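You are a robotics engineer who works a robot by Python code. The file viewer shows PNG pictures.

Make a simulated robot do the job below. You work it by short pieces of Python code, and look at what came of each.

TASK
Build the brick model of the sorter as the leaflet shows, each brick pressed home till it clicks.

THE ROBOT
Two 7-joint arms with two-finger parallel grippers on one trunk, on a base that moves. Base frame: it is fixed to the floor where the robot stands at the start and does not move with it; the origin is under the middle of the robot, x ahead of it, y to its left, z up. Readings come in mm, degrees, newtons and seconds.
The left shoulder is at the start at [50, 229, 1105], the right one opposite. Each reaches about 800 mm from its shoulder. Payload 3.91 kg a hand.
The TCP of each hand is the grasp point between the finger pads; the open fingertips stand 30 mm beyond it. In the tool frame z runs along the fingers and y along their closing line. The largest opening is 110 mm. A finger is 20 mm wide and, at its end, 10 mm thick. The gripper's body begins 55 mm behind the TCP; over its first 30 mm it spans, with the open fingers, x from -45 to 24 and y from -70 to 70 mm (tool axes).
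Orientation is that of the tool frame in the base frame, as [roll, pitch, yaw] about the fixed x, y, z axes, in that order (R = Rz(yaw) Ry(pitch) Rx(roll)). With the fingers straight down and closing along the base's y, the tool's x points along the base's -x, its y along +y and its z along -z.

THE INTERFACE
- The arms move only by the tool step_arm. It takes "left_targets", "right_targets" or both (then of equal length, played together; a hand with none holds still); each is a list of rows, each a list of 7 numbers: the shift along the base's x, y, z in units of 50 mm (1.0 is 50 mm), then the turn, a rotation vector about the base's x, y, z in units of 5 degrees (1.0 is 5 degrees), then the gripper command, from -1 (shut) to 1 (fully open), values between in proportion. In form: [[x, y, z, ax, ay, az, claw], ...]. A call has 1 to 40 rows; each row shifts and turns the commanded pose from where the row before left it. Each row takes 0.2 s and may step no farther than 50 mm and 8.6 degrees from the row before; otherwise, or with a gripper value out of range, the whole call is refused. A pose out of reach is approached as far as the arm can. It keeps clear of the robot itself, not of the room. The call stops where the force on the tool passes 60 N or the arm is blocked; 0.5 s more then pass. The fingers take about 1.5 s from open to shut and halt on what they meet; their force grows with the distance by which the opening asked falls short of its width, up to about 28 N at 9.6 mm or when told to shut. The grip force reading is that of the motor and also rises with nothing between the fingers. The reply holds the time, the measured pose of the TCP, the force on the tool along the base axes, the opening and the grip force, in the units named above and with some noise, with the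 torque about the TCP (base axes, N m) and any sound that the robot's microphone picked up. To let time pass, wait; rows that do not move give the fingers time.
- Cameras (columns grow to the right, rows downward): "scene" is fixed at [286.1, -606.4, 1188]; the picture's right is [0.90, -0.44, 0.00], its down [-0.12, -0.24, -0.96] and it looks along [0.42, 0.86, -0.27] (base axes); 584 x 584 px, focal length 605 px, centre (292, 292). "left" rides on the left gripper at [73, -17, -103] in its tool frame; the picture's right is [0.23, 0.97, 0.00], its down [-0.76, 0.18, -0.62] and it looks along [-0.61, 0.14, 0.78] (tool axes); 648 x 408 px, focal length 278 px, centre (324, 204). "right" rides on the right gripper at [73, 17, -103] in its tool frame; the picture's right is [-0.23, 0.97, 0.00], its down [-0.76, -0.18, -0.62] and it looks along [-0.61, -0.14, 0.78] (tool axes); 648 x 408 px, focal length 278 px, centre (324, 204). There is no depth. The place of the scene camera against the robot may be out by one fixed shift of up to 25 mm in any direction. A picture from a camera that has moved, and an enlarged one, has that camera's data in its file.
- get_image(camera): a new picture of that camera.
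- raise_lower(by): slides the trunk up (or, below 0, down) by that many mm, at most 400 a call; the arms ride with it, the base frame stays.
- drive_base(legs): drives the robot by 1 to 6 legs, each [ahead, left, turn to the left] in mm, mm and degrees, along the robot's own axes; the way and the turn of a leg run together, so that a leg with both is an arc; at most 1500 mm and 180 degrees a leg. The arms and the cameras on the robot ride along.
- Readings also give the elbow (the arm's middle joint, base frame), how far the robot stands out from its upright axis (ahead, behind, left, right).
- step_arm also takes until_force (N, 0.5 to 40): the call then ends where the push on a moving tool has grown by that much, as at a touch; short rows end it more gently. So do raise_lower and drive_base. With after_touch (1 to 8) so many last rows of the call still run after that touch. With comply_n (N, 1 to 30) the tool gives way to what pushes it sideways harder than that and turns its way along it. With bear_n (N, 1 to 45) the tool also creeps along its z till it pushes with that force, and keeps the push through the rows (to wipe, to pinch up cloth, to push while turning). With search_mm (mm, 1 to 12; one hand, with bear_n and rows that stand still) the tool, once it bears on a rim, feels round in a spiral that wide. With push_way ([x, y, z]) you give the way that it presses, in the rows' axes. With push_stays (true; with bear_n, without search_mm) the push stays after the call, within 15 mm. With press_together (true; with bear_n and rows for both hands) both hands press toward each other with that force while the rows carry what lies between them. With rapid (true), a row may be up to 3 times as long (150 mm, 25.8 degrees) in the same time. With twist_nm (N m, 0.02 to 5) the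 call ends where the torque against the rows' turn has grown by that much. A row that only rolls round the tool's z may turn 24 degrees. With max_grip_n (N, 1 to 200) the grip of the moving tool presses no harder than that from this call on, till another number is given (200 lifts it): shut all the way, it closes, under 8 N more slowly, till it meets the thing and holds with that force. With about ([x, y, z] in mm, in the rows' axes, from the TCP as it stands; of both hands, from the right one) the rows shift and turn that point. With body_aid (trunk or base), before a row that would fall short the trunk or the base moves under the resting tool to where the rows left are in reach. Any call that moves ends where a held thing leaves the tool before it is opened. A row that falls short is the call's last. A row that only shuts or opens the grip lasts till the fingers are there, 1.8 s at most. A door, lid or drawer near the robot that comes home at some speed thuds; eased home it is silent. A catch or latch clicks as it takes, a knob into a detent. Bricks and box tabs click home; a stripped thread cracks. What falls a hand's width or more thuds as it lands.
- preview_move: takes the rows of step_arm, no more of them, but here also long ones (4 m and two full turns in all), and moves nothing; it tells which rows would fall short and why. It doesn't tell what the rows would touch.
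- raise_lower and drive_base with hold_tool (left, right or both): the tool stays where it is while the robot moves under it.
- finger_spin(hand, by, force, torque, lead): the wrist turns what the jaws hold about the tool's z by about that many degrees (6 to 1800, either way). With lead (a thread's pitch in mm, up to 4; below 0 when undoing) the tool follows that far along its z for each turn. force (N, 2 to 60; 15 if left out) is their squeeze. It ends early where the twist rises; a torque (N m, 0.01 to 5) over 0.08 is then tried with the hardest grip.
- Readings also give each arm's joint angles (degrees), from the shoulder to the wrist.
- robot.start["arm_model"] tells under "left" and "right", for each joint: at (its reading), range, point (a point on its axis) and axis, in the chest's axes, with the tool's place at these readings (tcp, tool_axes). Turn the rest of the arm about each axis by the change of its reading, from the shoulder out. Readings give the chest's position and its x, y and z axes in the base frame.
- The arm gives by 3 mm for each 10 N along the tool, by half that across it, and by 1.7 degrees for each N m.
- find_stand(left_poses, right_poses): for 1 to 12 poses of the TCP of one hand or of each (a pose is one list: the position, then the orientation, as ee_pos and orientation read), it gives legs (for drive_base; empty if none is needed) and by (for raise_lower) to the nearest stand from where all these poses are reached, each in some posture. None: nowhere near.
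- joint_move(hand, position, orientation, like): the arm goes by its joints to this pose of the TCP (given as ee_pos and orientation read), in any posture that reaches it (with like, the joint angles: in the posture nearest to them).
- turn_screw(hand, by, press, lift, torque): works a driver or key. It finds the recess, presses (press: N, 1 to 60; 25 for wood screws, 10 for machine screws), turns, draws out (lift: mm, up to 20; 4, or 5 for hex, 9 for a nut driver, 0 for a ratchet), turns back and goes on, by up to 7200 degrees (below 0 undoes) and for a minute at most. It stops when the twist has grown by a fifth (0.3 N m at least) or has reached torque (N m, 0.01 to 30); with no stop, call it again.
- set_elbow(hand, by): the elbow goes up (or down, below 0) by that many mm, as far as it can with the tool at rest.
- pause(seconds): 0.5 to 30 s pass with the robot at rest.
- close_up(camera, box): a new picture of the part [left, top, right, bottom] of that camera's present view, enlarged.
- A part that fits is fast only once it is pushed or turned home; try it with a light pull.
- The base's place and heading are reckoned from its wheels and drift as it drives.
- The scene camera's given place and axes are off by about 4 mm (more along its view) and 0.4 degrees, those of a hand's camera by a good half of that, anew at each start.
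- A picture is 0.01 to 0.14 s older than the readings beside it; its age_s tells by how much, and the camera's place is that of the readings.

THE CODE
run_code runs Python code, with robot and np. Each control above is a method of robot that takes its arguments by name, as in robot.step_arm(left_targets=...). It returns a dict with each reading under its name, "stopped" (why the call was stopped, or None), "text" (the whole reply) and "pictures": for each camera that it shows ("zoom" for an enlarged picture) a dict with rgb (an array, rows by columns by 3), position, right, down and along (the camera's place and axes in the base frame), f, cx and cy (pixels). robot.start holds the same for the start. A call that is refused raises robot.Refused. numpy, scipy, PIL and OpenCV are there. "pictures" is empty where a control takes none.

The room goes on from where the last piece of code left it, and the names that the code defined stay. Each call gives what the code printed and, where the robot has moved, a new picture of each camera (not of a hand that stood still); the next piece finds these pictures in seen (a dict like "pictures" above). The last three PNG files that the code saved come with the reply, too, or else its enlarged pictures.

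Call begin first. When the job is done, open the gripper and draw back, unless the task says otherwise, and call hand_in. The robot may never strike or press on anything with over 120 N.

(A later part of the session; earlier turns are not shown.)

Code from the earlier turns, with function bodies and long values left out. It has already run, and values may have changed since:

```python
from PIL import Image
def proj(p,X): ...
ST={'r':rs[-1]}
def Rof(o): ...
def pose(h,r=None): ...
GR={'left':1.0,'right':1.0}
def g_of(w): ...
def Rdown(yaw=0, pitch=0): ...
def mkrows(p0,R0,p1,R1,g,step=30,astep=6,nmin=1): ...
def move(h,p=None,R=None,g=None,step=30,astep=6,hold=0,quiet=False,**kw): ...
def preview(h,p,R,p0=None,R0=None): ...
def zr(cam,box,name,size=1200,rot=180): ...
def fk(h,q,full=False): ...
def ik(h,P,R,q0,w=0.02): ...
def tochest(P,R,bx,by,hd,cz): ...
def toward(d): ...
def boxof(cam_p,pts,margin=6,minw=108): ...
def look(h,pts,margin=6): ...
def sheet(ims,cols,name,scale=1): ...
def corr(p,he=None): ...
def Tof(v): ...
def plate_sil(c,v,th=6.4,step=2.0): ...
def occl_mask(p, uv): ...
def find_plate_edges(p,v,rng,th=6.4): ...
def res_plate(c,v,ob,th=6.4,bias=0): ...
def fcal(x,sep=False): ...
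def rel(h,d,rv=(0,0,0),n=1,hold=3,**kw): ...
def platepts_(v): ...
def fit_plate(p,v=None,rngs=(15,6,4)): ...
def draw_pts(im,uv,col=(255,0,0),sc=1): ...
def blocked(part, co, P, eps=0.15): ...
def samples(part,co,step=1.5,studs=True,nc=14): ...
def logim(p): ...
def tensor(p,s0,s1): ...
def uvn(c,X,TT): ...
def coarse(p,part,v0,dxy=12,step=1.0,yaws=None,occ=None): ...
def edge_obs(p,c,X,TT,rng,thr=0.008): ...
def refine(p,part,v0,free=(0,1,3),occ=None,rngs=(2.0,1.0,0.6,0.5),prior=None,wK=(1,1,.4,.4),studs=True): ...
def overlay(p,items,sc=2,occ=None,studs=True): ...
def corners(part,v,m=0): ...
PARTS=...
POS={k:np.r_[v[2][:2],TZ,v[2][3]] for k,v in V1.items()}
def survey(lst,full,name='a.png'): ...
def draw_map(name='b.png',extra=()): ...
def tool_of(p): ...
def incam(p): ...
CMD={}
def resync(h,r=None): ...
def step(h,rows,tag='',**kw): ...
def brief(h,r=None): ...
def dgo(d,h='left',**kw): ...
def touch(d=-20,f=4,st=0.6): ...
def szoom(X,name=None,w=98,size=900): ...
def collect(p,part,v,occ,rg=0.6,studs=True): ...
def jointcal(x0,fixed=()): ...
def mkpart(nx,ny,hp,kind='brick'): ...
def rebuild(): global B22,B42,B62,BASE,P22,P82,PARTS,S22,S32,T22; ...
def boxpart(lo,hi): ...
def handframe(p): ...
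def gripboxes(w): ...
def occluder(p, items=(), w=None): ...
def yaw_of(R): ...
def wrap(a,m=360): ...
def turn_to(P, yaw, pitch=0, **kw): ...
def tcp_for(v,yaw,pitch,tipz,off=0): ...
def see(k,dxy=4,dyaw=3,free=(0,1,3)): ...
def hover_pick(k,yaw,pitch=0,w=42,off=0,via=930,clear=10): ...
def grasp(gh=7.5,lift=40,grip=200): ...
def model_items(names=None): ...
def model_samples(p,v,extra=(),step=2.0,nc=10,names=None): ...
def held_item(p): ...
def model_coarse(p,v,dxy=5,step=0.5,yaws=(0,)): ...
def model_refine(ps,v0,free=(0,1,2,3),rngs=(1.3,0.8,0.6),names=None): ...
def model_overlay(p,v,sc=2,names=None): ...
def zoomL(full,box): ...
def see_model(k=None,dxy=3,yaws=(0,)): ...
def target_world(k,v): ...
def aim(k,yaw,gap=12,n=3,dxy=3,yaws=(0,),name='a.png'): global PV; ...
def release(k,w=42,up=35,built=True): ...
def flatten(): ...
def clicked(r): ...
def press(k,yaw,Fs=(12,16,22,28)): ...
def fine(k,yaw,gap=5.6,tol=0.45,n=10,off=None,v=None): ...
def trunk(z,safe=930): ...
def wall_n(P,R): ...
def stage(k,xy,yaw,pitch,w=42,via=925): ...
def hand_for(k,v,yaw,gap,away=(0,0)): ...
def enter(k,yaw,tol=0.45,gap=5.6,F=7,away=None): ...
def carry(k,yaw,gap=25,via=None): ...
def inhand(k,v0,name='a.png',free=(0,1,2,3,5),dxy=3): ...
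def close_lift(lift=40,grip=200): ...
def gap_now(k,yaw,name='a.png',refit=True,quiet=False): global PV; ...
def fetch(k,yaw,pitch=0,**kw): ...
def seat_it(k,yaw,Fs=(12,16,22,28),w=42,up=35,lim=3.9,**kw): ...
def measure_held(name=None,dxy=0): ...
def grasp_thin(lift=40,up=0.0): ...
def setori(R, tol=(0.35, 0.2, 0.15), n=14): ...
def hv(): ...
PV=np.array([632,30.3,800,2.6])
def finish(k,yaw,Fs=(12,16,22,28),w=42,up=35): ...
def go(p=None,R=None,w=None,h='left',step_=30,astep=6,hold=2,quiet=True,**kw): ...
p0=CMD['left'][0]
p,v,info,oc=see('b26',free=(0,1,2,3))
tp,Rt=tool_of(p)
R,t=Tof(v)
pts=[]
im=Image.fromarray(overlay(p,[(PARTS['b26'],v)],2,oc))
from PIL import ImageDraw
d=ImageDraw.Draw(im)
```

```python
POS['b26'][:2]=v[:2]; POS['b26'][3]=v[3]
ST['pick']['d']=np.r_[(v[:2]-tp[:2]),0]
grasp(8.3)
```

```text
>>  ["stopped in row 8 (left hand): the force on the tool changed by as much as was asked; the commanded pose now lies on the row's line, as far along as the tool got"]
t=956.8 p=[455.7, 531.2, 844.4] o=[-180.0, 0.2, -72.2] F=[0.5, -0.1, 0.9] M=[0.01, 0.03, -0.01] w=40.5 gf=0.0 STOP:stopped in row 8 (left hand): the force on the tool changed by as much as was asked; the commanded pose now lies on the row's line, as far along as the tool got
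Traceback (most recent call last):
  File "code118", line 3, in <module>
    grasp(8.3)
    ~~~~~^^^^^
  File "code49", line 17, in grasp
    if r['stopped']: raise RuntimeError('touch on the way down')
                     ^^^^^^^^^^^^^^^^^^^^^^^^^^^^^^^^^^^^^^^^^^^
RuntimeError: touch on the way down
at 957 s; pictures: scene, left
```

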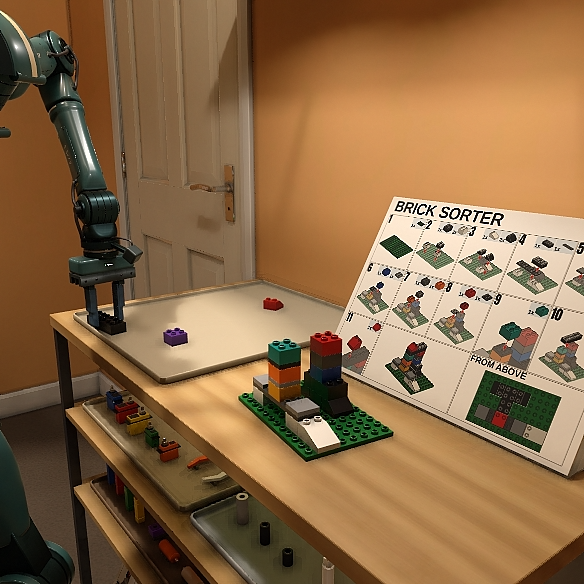

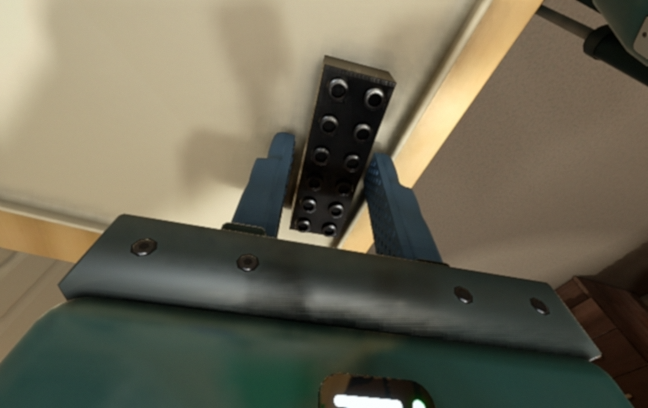

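```python
szoom(POS['b26'][:3]+[0,0,15],'b.png')
p,v,info,oc=see('b26',free=(0,1,2,3)); print(v.round(2),info)
tp,Rt=tool_of(p); print(tp, yaw_of(Rt), 'tip above brick bottom',tp[2]-30-v[2]); R,t=Tof(v); print(R.T@(tp-t))
Image.fromarray(overlay(p,[(PARTS['b26'],v)],2,oc)).save('a.png')
```

```text
[455.34 529.67 802.92 107.62] {'n': 548, 'frac': 0.99, 'med': 0.126, 'score': 0.76}
[456.251 529.443 843.383] 107.76216800226615 tip above brick bottom 10.460058372512208
[-0.489 -0.802 40.46 ]
at 957 s; pictures: b.png, a.png
```

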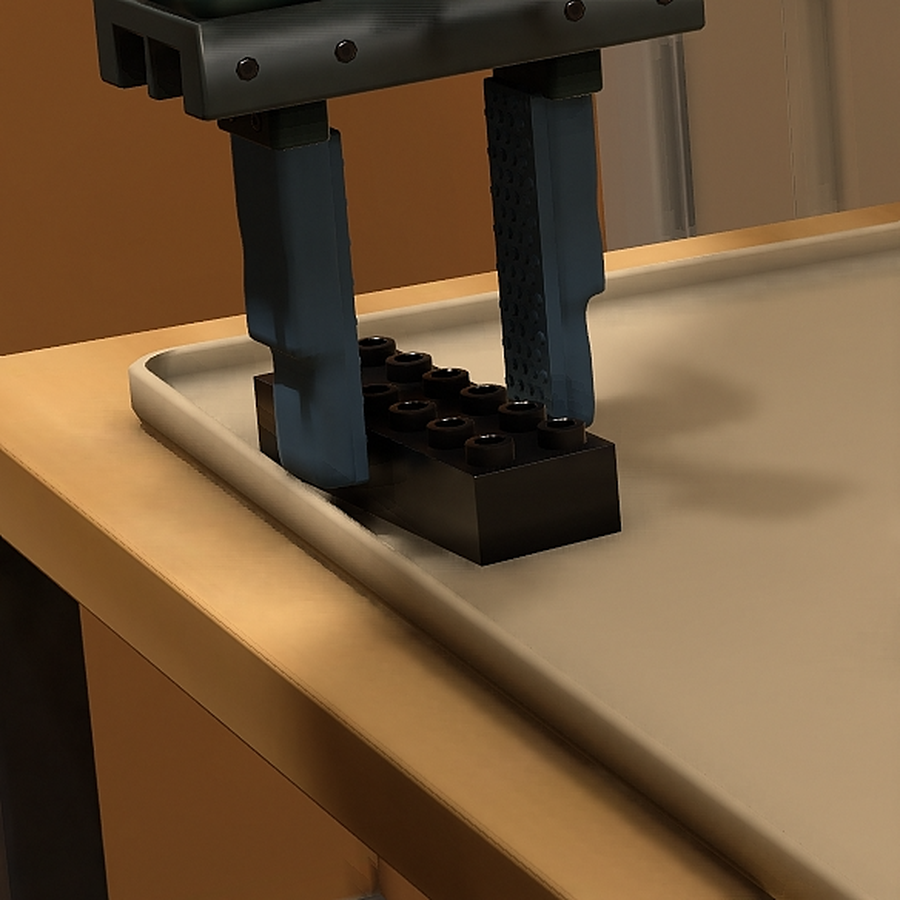

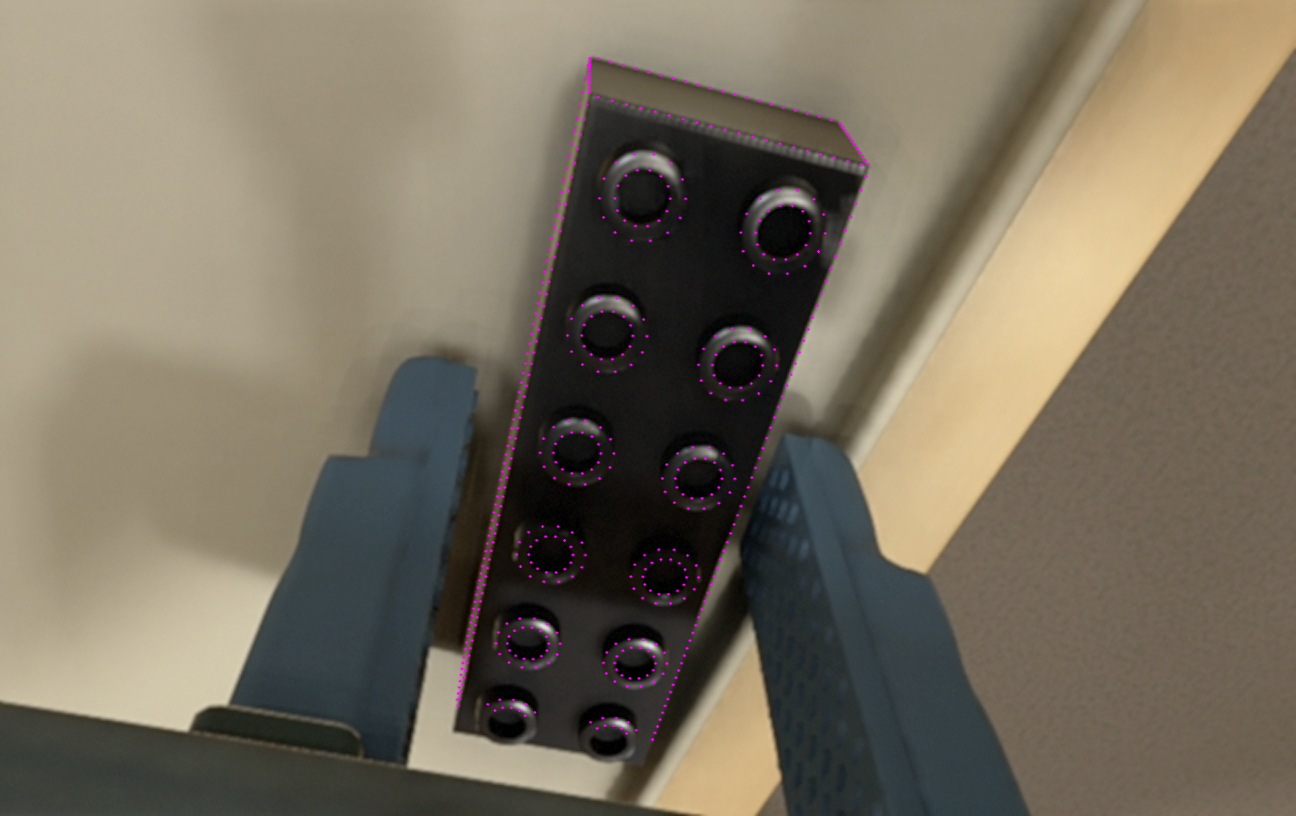

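```python
resync('left'); dgo([0,0,0.6],hold=1)
GR['left']=g_of(35.5); r=step('left',[[0]*6+[GR['left']]]*3); print(brief('left'))
r=dgo([0,0,-3],step_=0.75,hold=2,until_force=2.5); print(brief('left'))
close_lift(40)
```

```text
t=958.2 p=[455.7, 531.2, 844.4] o=[-180.0, 0.2, -72.2] F=[-0.12, -0.29, 0.07] M=[-0.04, 0.01, 0.01] w=35.7 gf=0.0
t=959.6 p=[455.6, 529.7, 840.5] o=[-180.0, 0.2, -72.2] F=[-0.14, 0.49, 0.01] M=[0.0, -0.02, 0.02] w=35.7 gf=0.0
closed t=960.8 p=[455.6, 529.7, 840.5] o=[-180.0, 0.2, -72.2] F=[-0.13, -0.01, -0.11] M=[0.0, 0.02, -0.01] w=30.5 gf=27.6
lifted t=962.8 p=[456.8, 529.3, 883.2] o=[-180.0, 0.2, -72.2] F=[-0.06, -0.03, -0.17] M=[0.01, 0.0, 0.0] w=30.5 gf=28.3 expected [  0.46   0.   -36.5    0.     0.     0.2 ]
   in hand [  0.44  -0.38 -37.66  -0.03   0.     0.2 ] free pitch -0.18 0.129 0.93
at 963 s; pictures: scene, left, a.png
```

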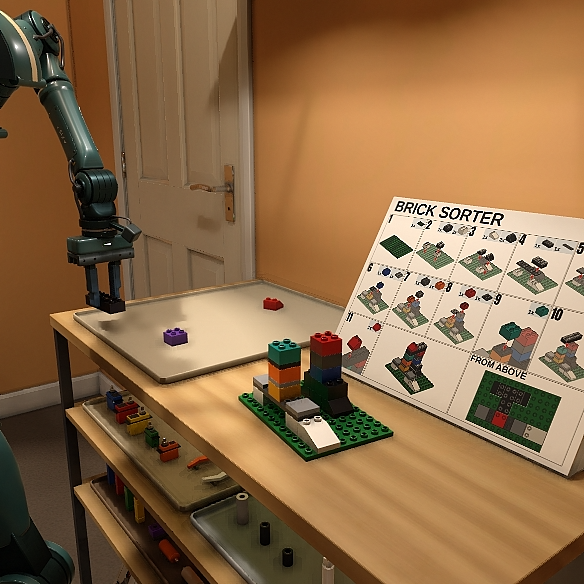

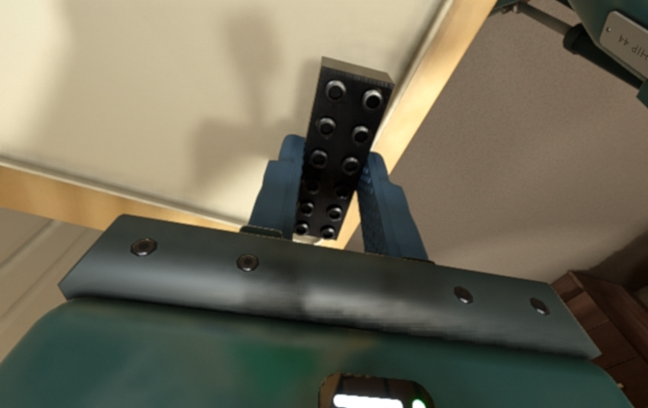

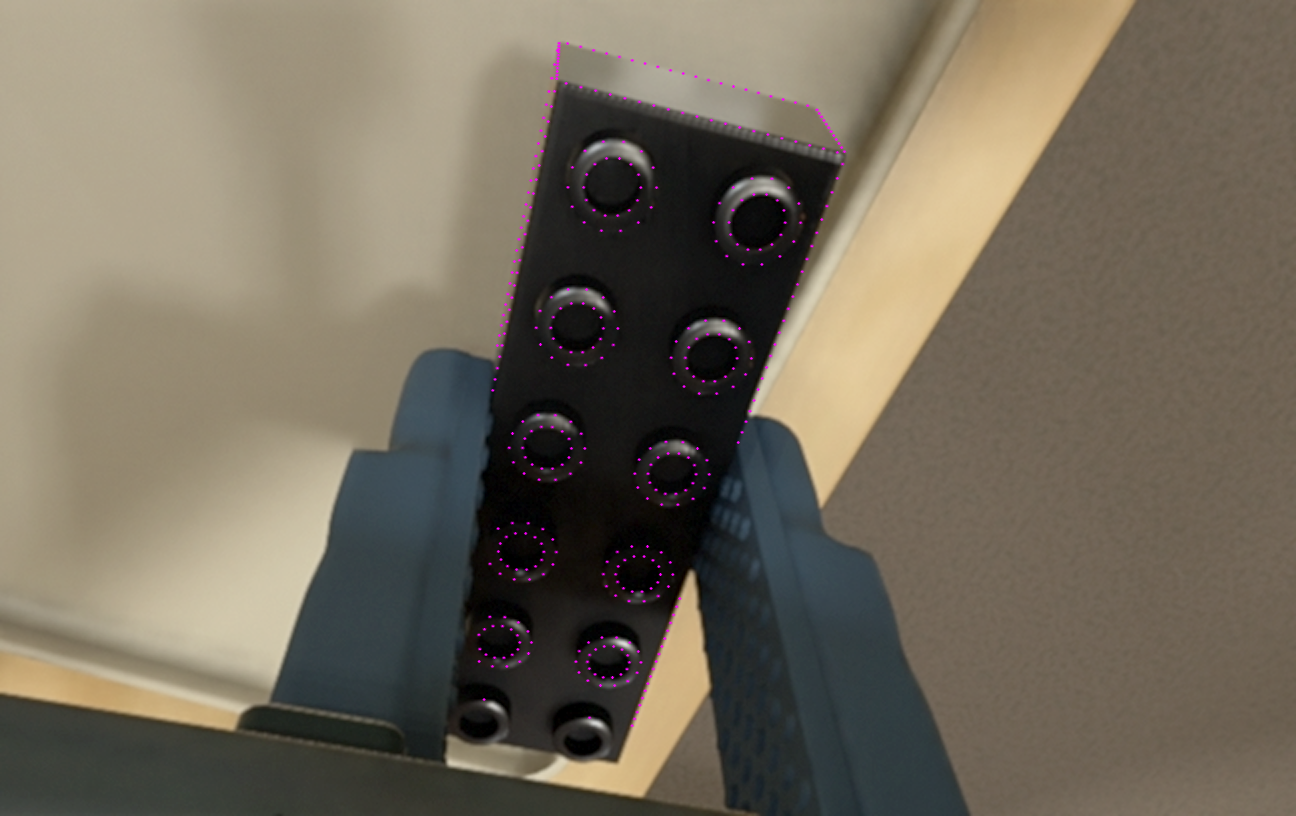

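```python
turn_to([500,500,975],100); turn_to([600,300,975],45)
carry('b26',2.3,gap=25,via=975)
measure_held('a.png',2)
aim('b26',2.3,gap=11,n=3,dxy=6,yaws=(-1,-.5,0,.5,1),name='b.png')
szoom(target_world('b26',PV)[1]+[0,0,5],'c.png')
```

```text
carried t=970.5 p=[631.5, 49.4, 964.5] o=[179.8, 0.2, -177.9] F=[0.4, -0.04, -0.39] M=[-0.02, -0.02, 0.01] w=30.5 gf=28.2 [66.4, 30.4, -70.8, 82.3, -111.0, 93.9, -94.3]
   in hand [  0.44  -0.44 -37.43   0.02   0.     0.2 ] free pitch -0.2 0.127 0.97
plate [631.18  31.65 800.56   2.22] {'n': 3375, 'frac': 0.94, 'ne': 1946, 'mede': 0.119, 'med': 0.119, 'score': 0.6} d [ -1.72  -0.54 -13.4 ] dr [-0.2  -0.01  0.1 ]
plate [630.    32.01 798.9    2.2 ] {'n': 3100, 'frac': 0.92, 'ne': 1702, 'mede': 0.1, 'med': 0.104, 'score': 0.58} d [0.26 0.3  0.34] dr [-0.11  0.3  -0.32]
plate [630.01  31.71 800.67   2.17] {'n': 3208, 'frac': 0.93, 'ne': 1786, 'mede': 0.113, 'med': 0.115, 'score': 0.61} d [-0.28  0.13 -0.65] dr [ 0.11 -0.4   0.05]
at 972 s; pictures: scene, left, a.png, b.png, c.png
```

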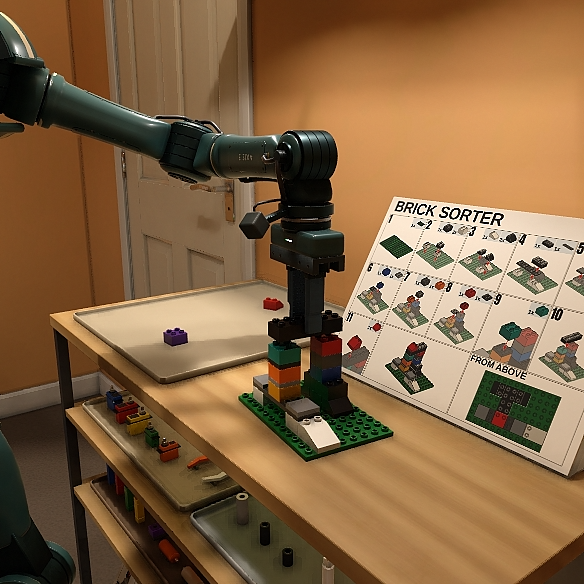

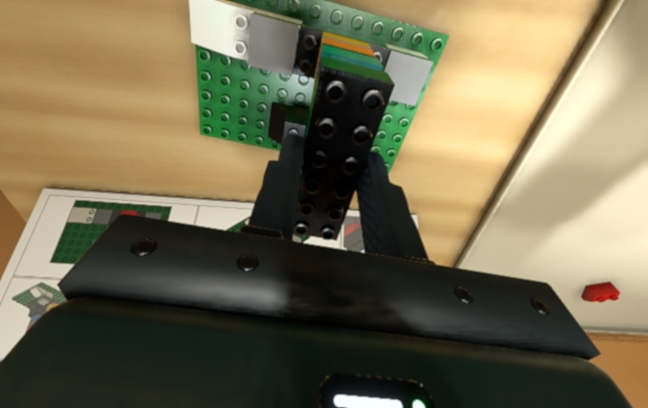

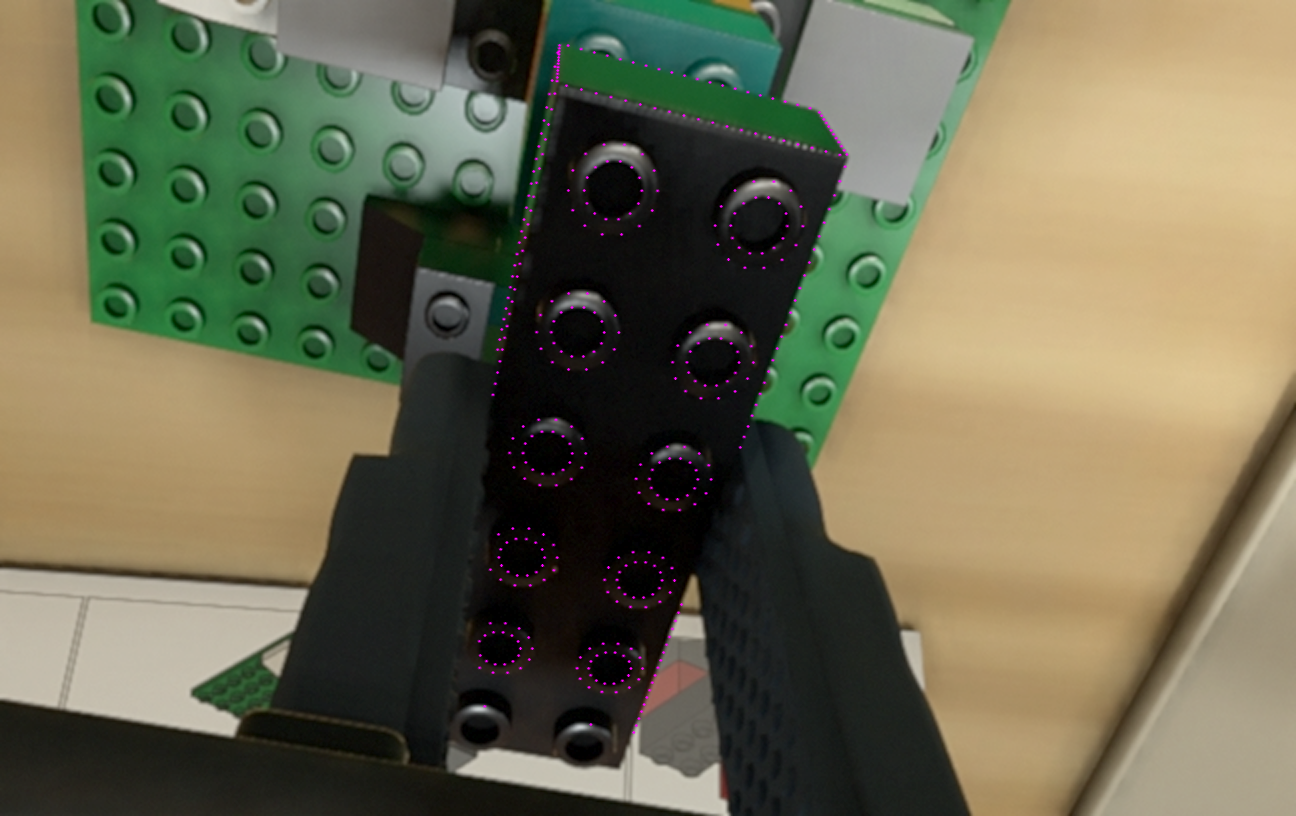

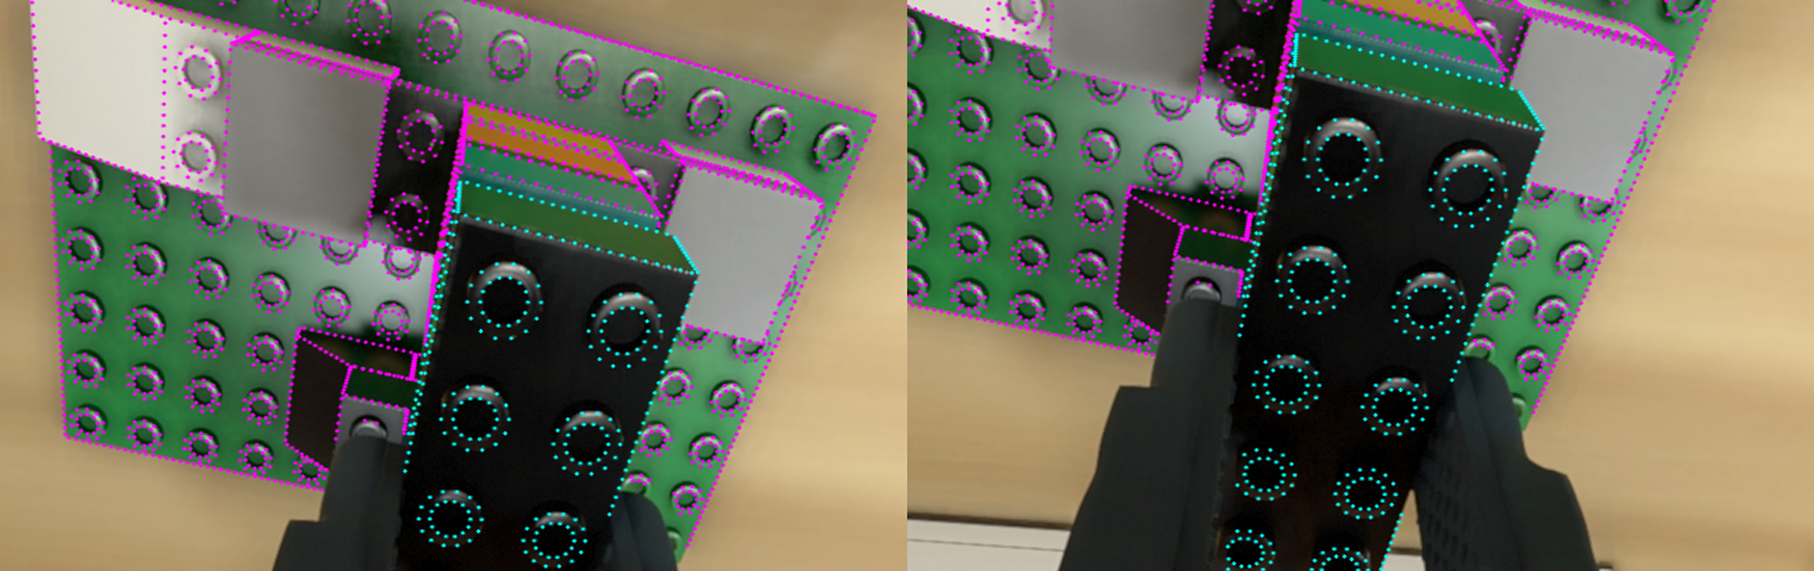

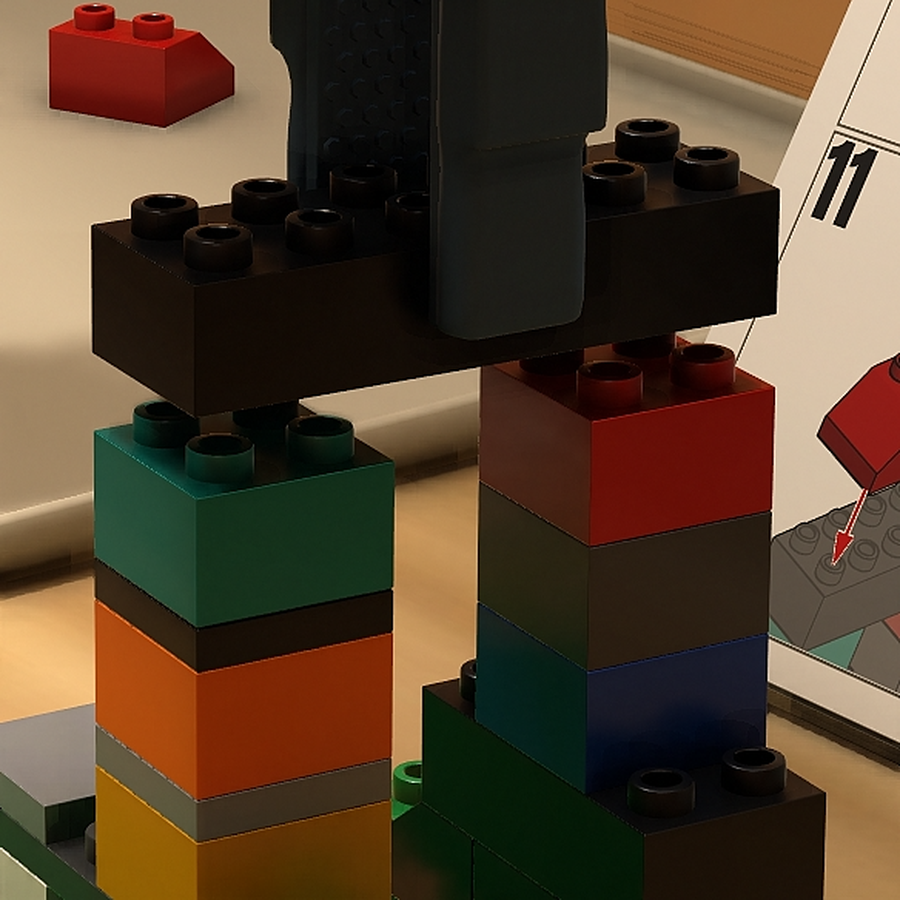

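```python
setori(ST['aimR'],(0.35,0.3,0.3))
ST['aims']=[]; aim('b26',2.3,gap=11,n=2,dxy=2,name=None)
off=enter('b26',2.3,tol=0.4,F=8); print(off)
szoom(target_world('b26',PV)[1]+[0,0,5],'c.png')
```

```text
ori 2 [0.   0.3  0.15]
plate [629.97  32.56 799.74   2.27] {'n': 3185, 'frac': 0.93, 'ne': 1766, 'mede': 0.097, 'med': 0.101, 'score': 0.62} d [-0.28  0.39 -0.53] dr [-0.01  0.3   0.26]
plate [630.54  33.75 800.12   2.25] {'n': 3288, 'frac': 0.93, 'ne': 1856, 'mede': 0.101, 'med': 0.109, 'score': 0.62} d [0.38 0.16 0.71] dr [-0.3  -0.11 -0.46]
   in hand [  0.41  -0.47 -37.37   0.     0.     0.2 ] free pitch -0.13 0.128 0.97
   off seat [ 0.06 -0.51  6.68] dr [0.32 0.16 0.33] plate [629.84  32.79 799.64   2.27] 0.088 0.6
   off seat [-0.29  0.87  5.56] dr [0.35 0.19 0.35] plate [629.56  31.66 798.93   2.22] 0.102 0.59
   off seat [ 0.03 -0.66  5.62] dr [0.3  0.19 0.32] plate [629.9   32.8  800.15   2.21] 0.088 0.62
   off seat [-0.72 -0.18  6.57] dr [0.43 0.23 0.37] plate [629.66  32.47 800.31   2.16] 0.121 0.61
   off seat [0.53 0.3  5.35] dr [0.34 0.08 0.33] plate [630.92  31.26 801.19   2.15] 0.101 0.6
   off seat [-0.   -0.66  5.29] dr [0.37 0.12 0.34] plate [630.3   32.19 800.     2.21] 0.095 0.61
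   off seat [0.47 0.21 5.25] dr [0.38 0.12 0.33] plate [630.45  32.59 799.75   2.27] 0.099 0.61
entered t=983.3 p=[629.8, 49.0, 942.8] o=[179.8, 0.0, -177.6] F=[-0.23, 0.75, 6.63] M=[0.06, 0.07, -0.05] w=30.5 gf=28.1
   in hand [  0.46  -0.44 -37.46   0.03   0.     0.2 ] free pitch -0.24 0.142 0.96
   off seat [ 0.18 -0.33  3.43] dr [0.23 0.22 0.21] plate [630.13  33.07 799.58   2.22] 0.122 0.61
[ 0.175 -0.328  3.428]
at 983 s; pictures: scene, left, a.png, c.png
```

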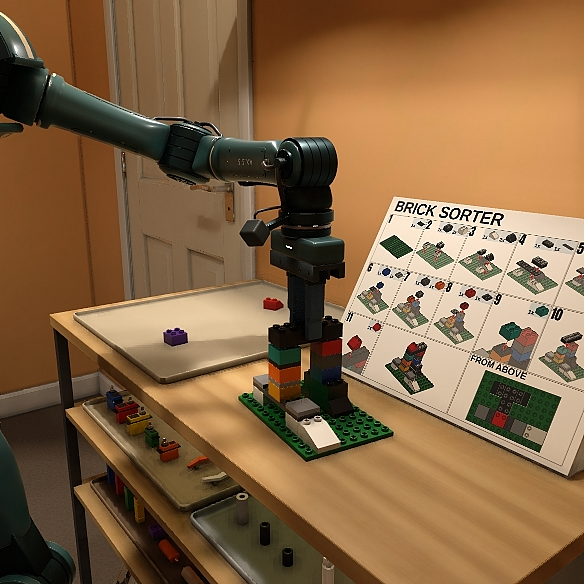

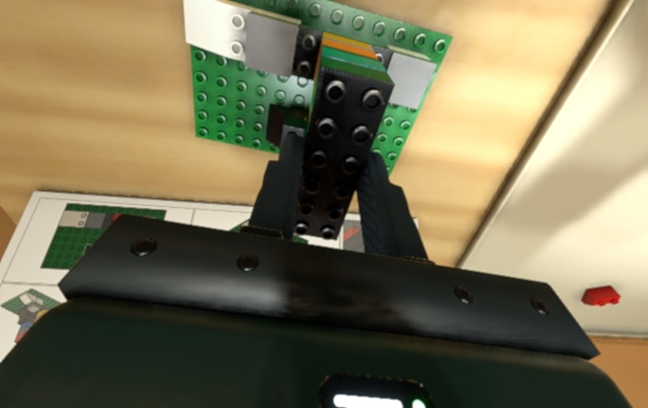

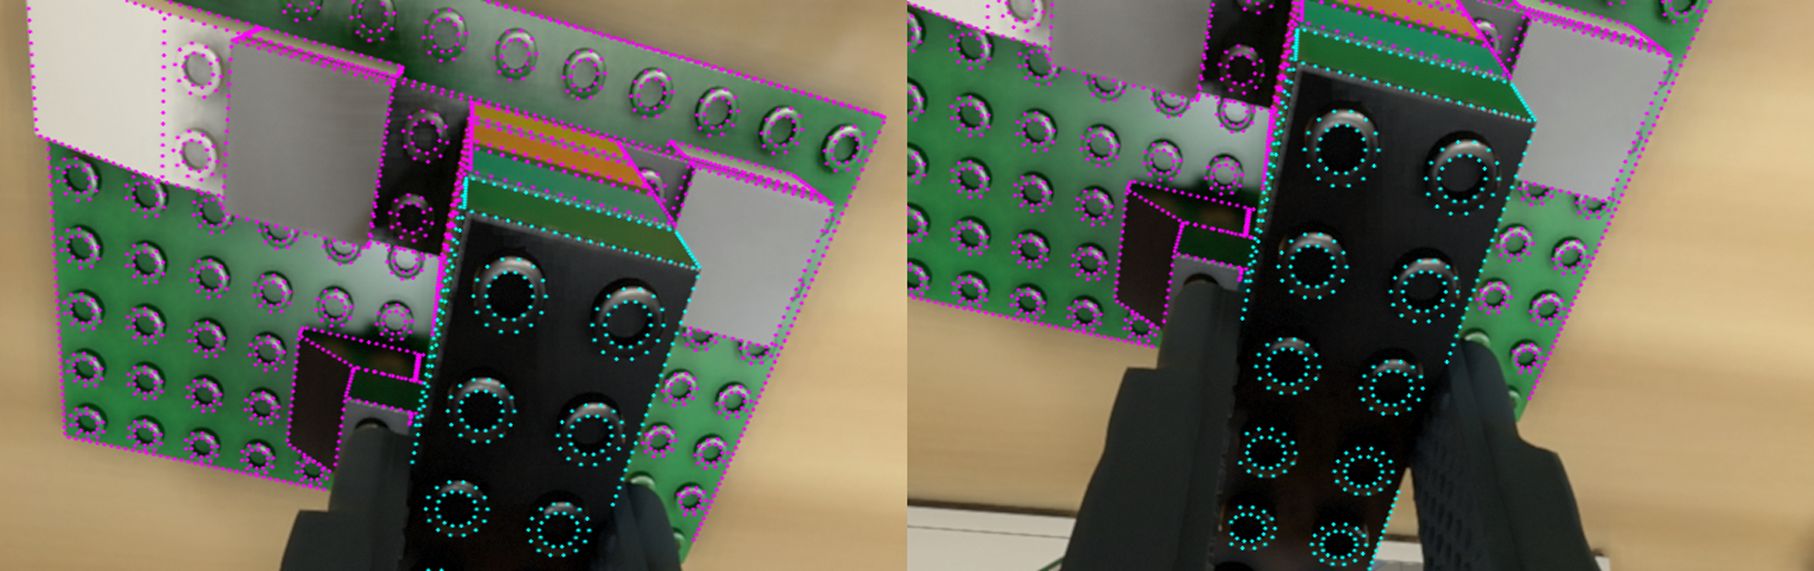

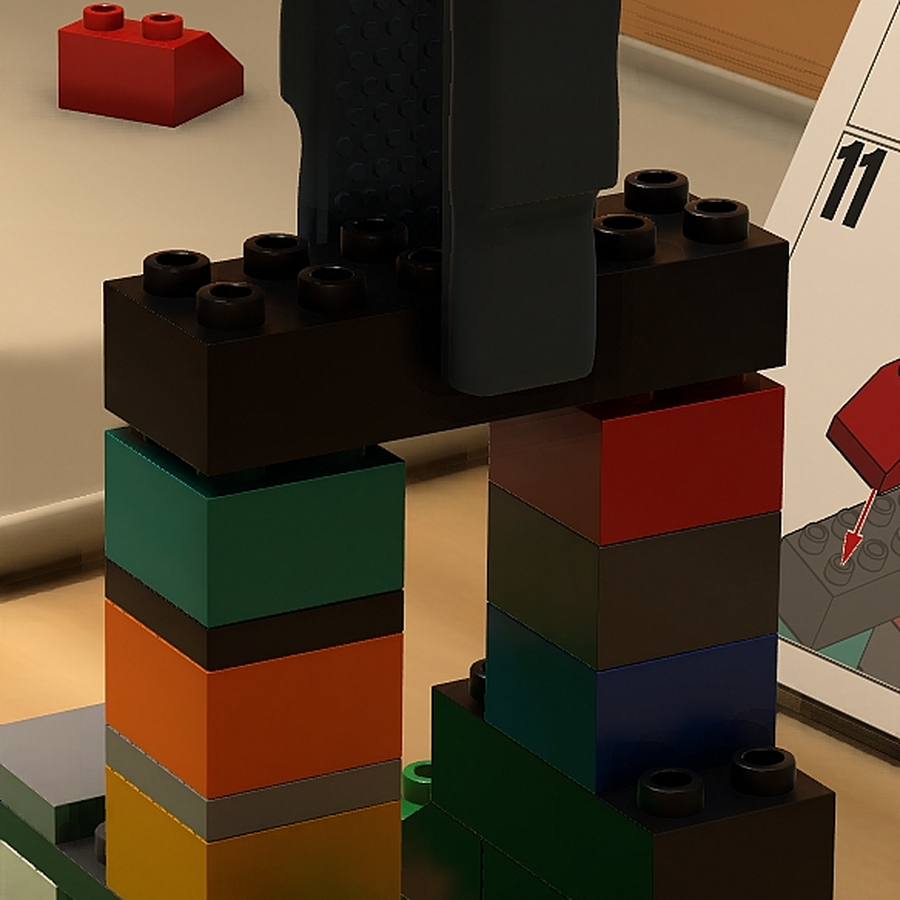

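```python
print(press('b26',2.3,(15,23,30)))
szoom(target_world('b26',PV)[1]+[0,0,5],'c.png')
```

```text
press 15 t=985.1 p=[629.7, 48.9, 942.7] o=[179.9, 0.1, -177.6] F=[-0.67, 2.42, 13.78] M=[0.11, 0.06, 0.03] w=30.5 gf=27.7
   in hand [  0.46  -0.44 -37.42   0.03   0.     0.2 ] free pitch -0.26 0.134 0.97
   off seat [ 0.23 -0.46  3.28] dr [0.14 0.1  0.2 ] plate [629.68  32.93 800.25   2.2 ] 0.13 0.6
  >>  ['heard: click']
press 23 t=986.9 p=[628.6, 49.2, 940.2] o=[-179.9, 0.1, -177.5] F=[-1.76, 2.36, 20.09] M=[0.15, 0.07, -0.04] w=30.5 gf=27.8
   in hand [  0.43  -0.41 -37.32   0.09   0.     0.2 ] free pitch -0.13 0.145 0.97
   off seat [ 0.11 -0.49  0.25] dr [-0.03 -0.07  0.19] plate [630.71  32.41 800.15   2.25] 0.099 0.61
True
at 987 s; pictures: scene, left, a.png, c.png
```

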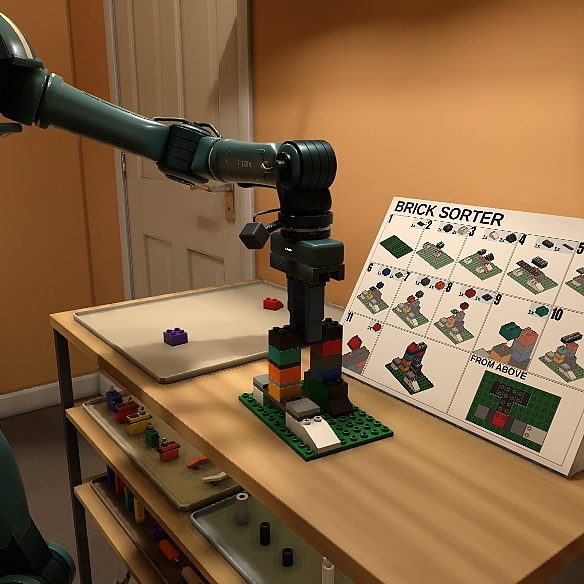

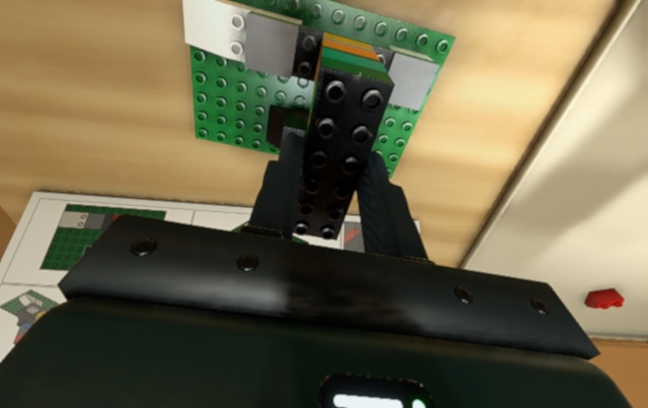

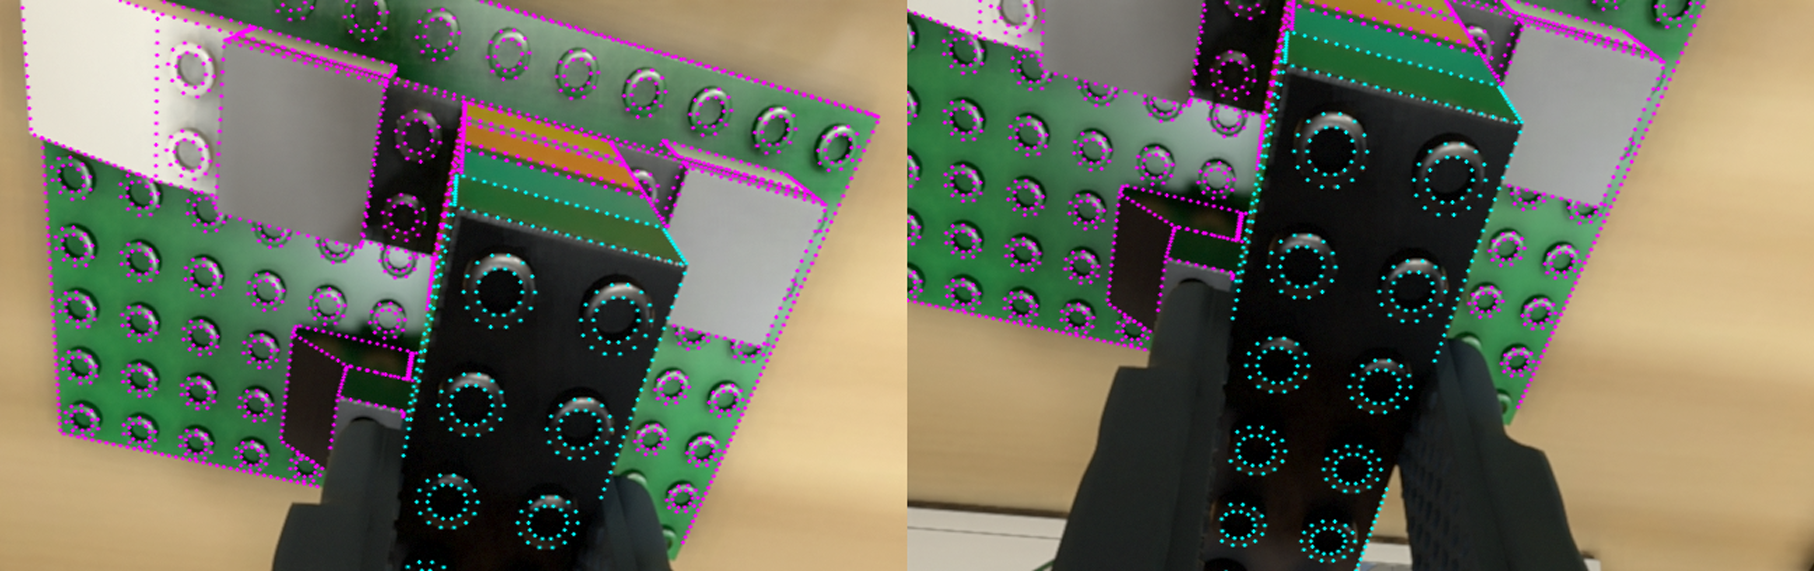

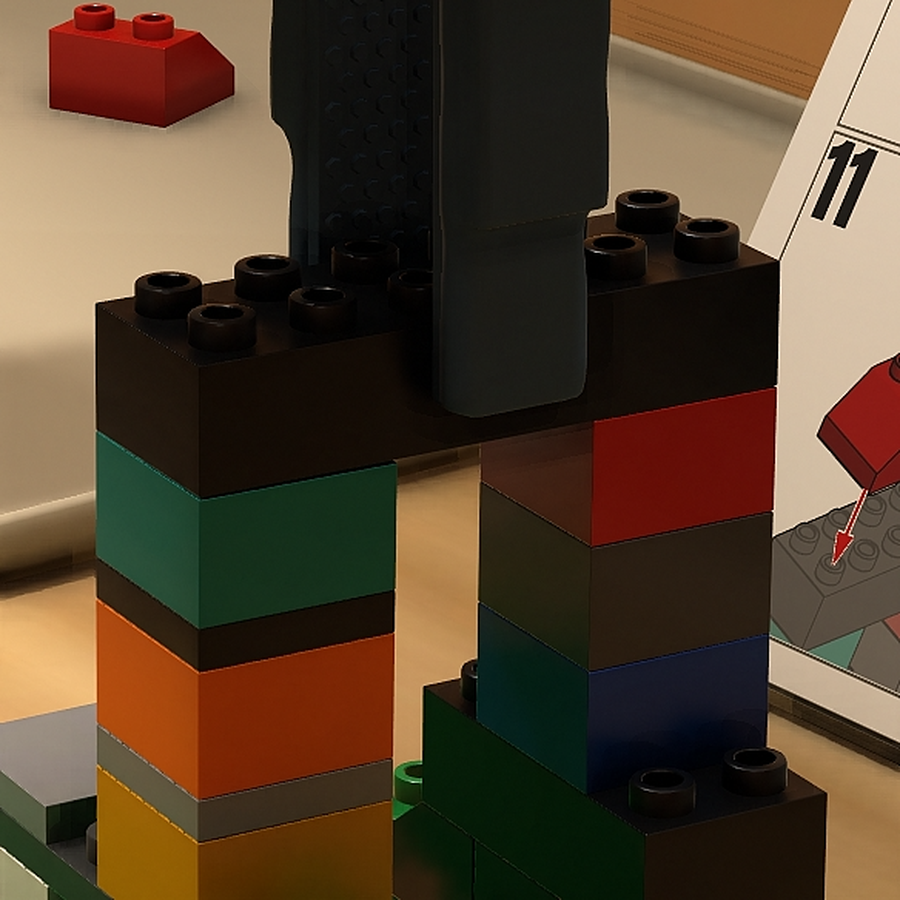

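```python
r=step('left',[[0]*6+[-1]]*8,bear_n=28); print('press',brief('left'))
release('b26',42,45)
ps,v,info=see_model('b26'); print(v.round(2),info); PV=np.r_[v[:2],800,v[3]]
p0=CMD['left'][0]; go([p0[0],p0[1],990],hold=0); turn_to([660,280,990],20)
ims=[]
for box in ([330,310,400,380],[375,335,445,405],[460,350,570,460]):
    ims.append(robot.close_up(camera='scene',box=box)['pictures']['zoom']['rgb'])
print([i.shape for i in ims])
for n,i in zip('abc',ims): Image.fromarray(np.asarray(i,dtype=np.uint8)).save(n+'.png')
```

```text
press t=988.7 p=[628.6, 49.1, 940.2] o=[-179.9, 0.2, -177.5] F=[-2.38, 4.14, 27.2] M=[0.22, 0.18, -0.05] w=30.5 gf=27.9
eased t=990.5 p=[628.6, 49.1, 940.2] o=[-179.9, 0.2, -177.5] F=[-0.68, 0.47, 5.3] M=[-0.1, -0.09, -0.04] w=30.5 gf=27.7
opened t=991.7 p=[628.7, 49.6, 939.8] o=[-179.9, 0.1, -177.5] F=[-0.13, 0.17, 0.5] M=[-0.01, -0.04, 0.01] w=42.5 gf=0.0
raised t=993.0 p=[630.2, 49.2, 958.6] o=[-180.0, 0.2, -177.5] F=[0.1, 0.8, 0.5] M=[0.03, -0.05, 0.01] w=42.5 gf=0.0
[629.53  32.94 799.82   2.23] {'n': 4602, 'frac': 0.93, 'ne': 2520, 'mede': 0.173, 'med': 0.163, 'score': 0.59}
[(584, 584, 3), (584, 584, 3), (584, 584, 3)]
at 997 s; pictures: scene, left, a.png, b.png, c.png
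```

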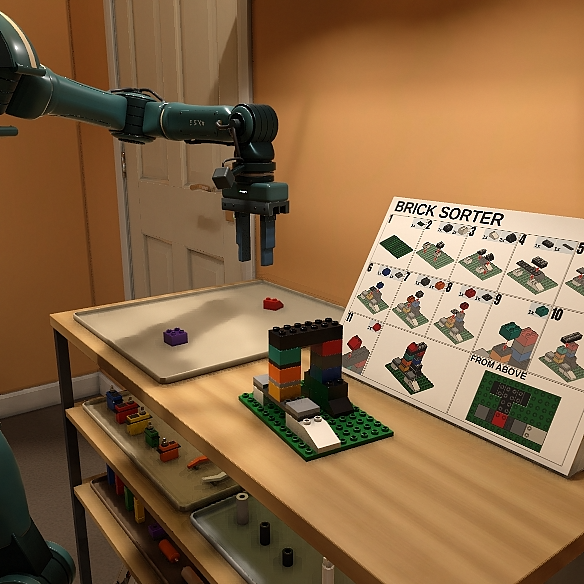

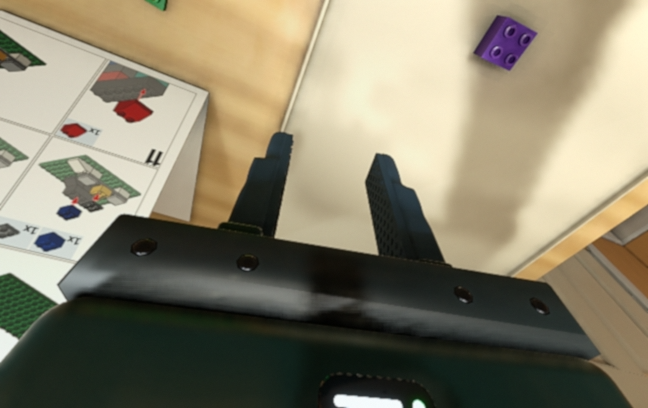

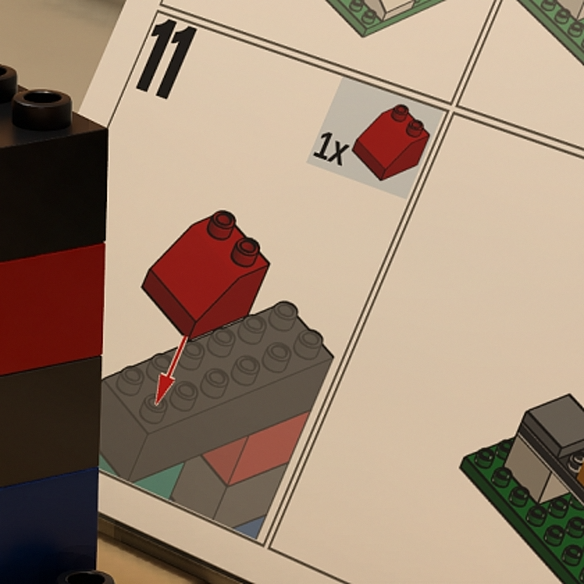

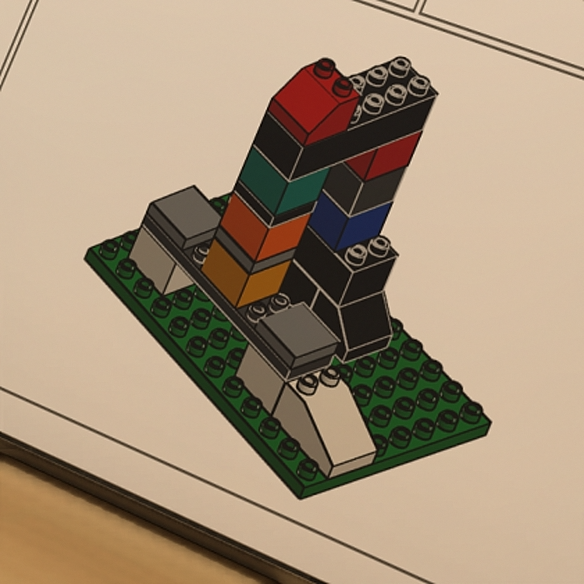

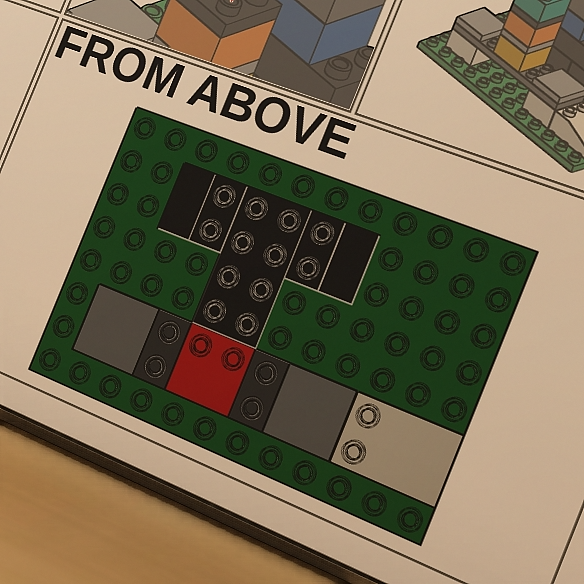

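```python
turn_to([730,430,960],120)
print(preview('left',tcp_for(POS['rs'],212.7,0,7.5),Rdown(212.7)))
hover_pick('rs',212.7)
```

```text
every row is in reach
rs seen [798.8  507.78 804.    33.23] {'n': 216, 'frac': 0.98, 'med': 0.069, 'score': 0.73} d [-2.68 -2.14  0.38] dyaw 0.18
rs seen [798.58 508.03 804.    33.14] {'n': 215, 'frac': 0.98, 'med': 0.075, 'score': 0.71} d [-0.88 -0.42 -0.01] dyaw 0.19
rs seen [798.69 507.52 804.    33.12] {'n': 219, 'frac': 1.0, 'med': 0.084, 'score': 0.74} d [-0.   -0.64 -0.92] dyaw -0.31
t=1007.9 p=[800.2, 509.3, 869.3] o=[179.9, 0.4, 33.5] F=[0.16, -0.12, 0.25] M=[-0.03, -0.02, -0.01] w=42.5 gf=0.0 [44.4, 71.8, -64.5, 54.6, -89.7, 67.7, 48.8]
at 1008 s; pictures: scene, left, a.png
```

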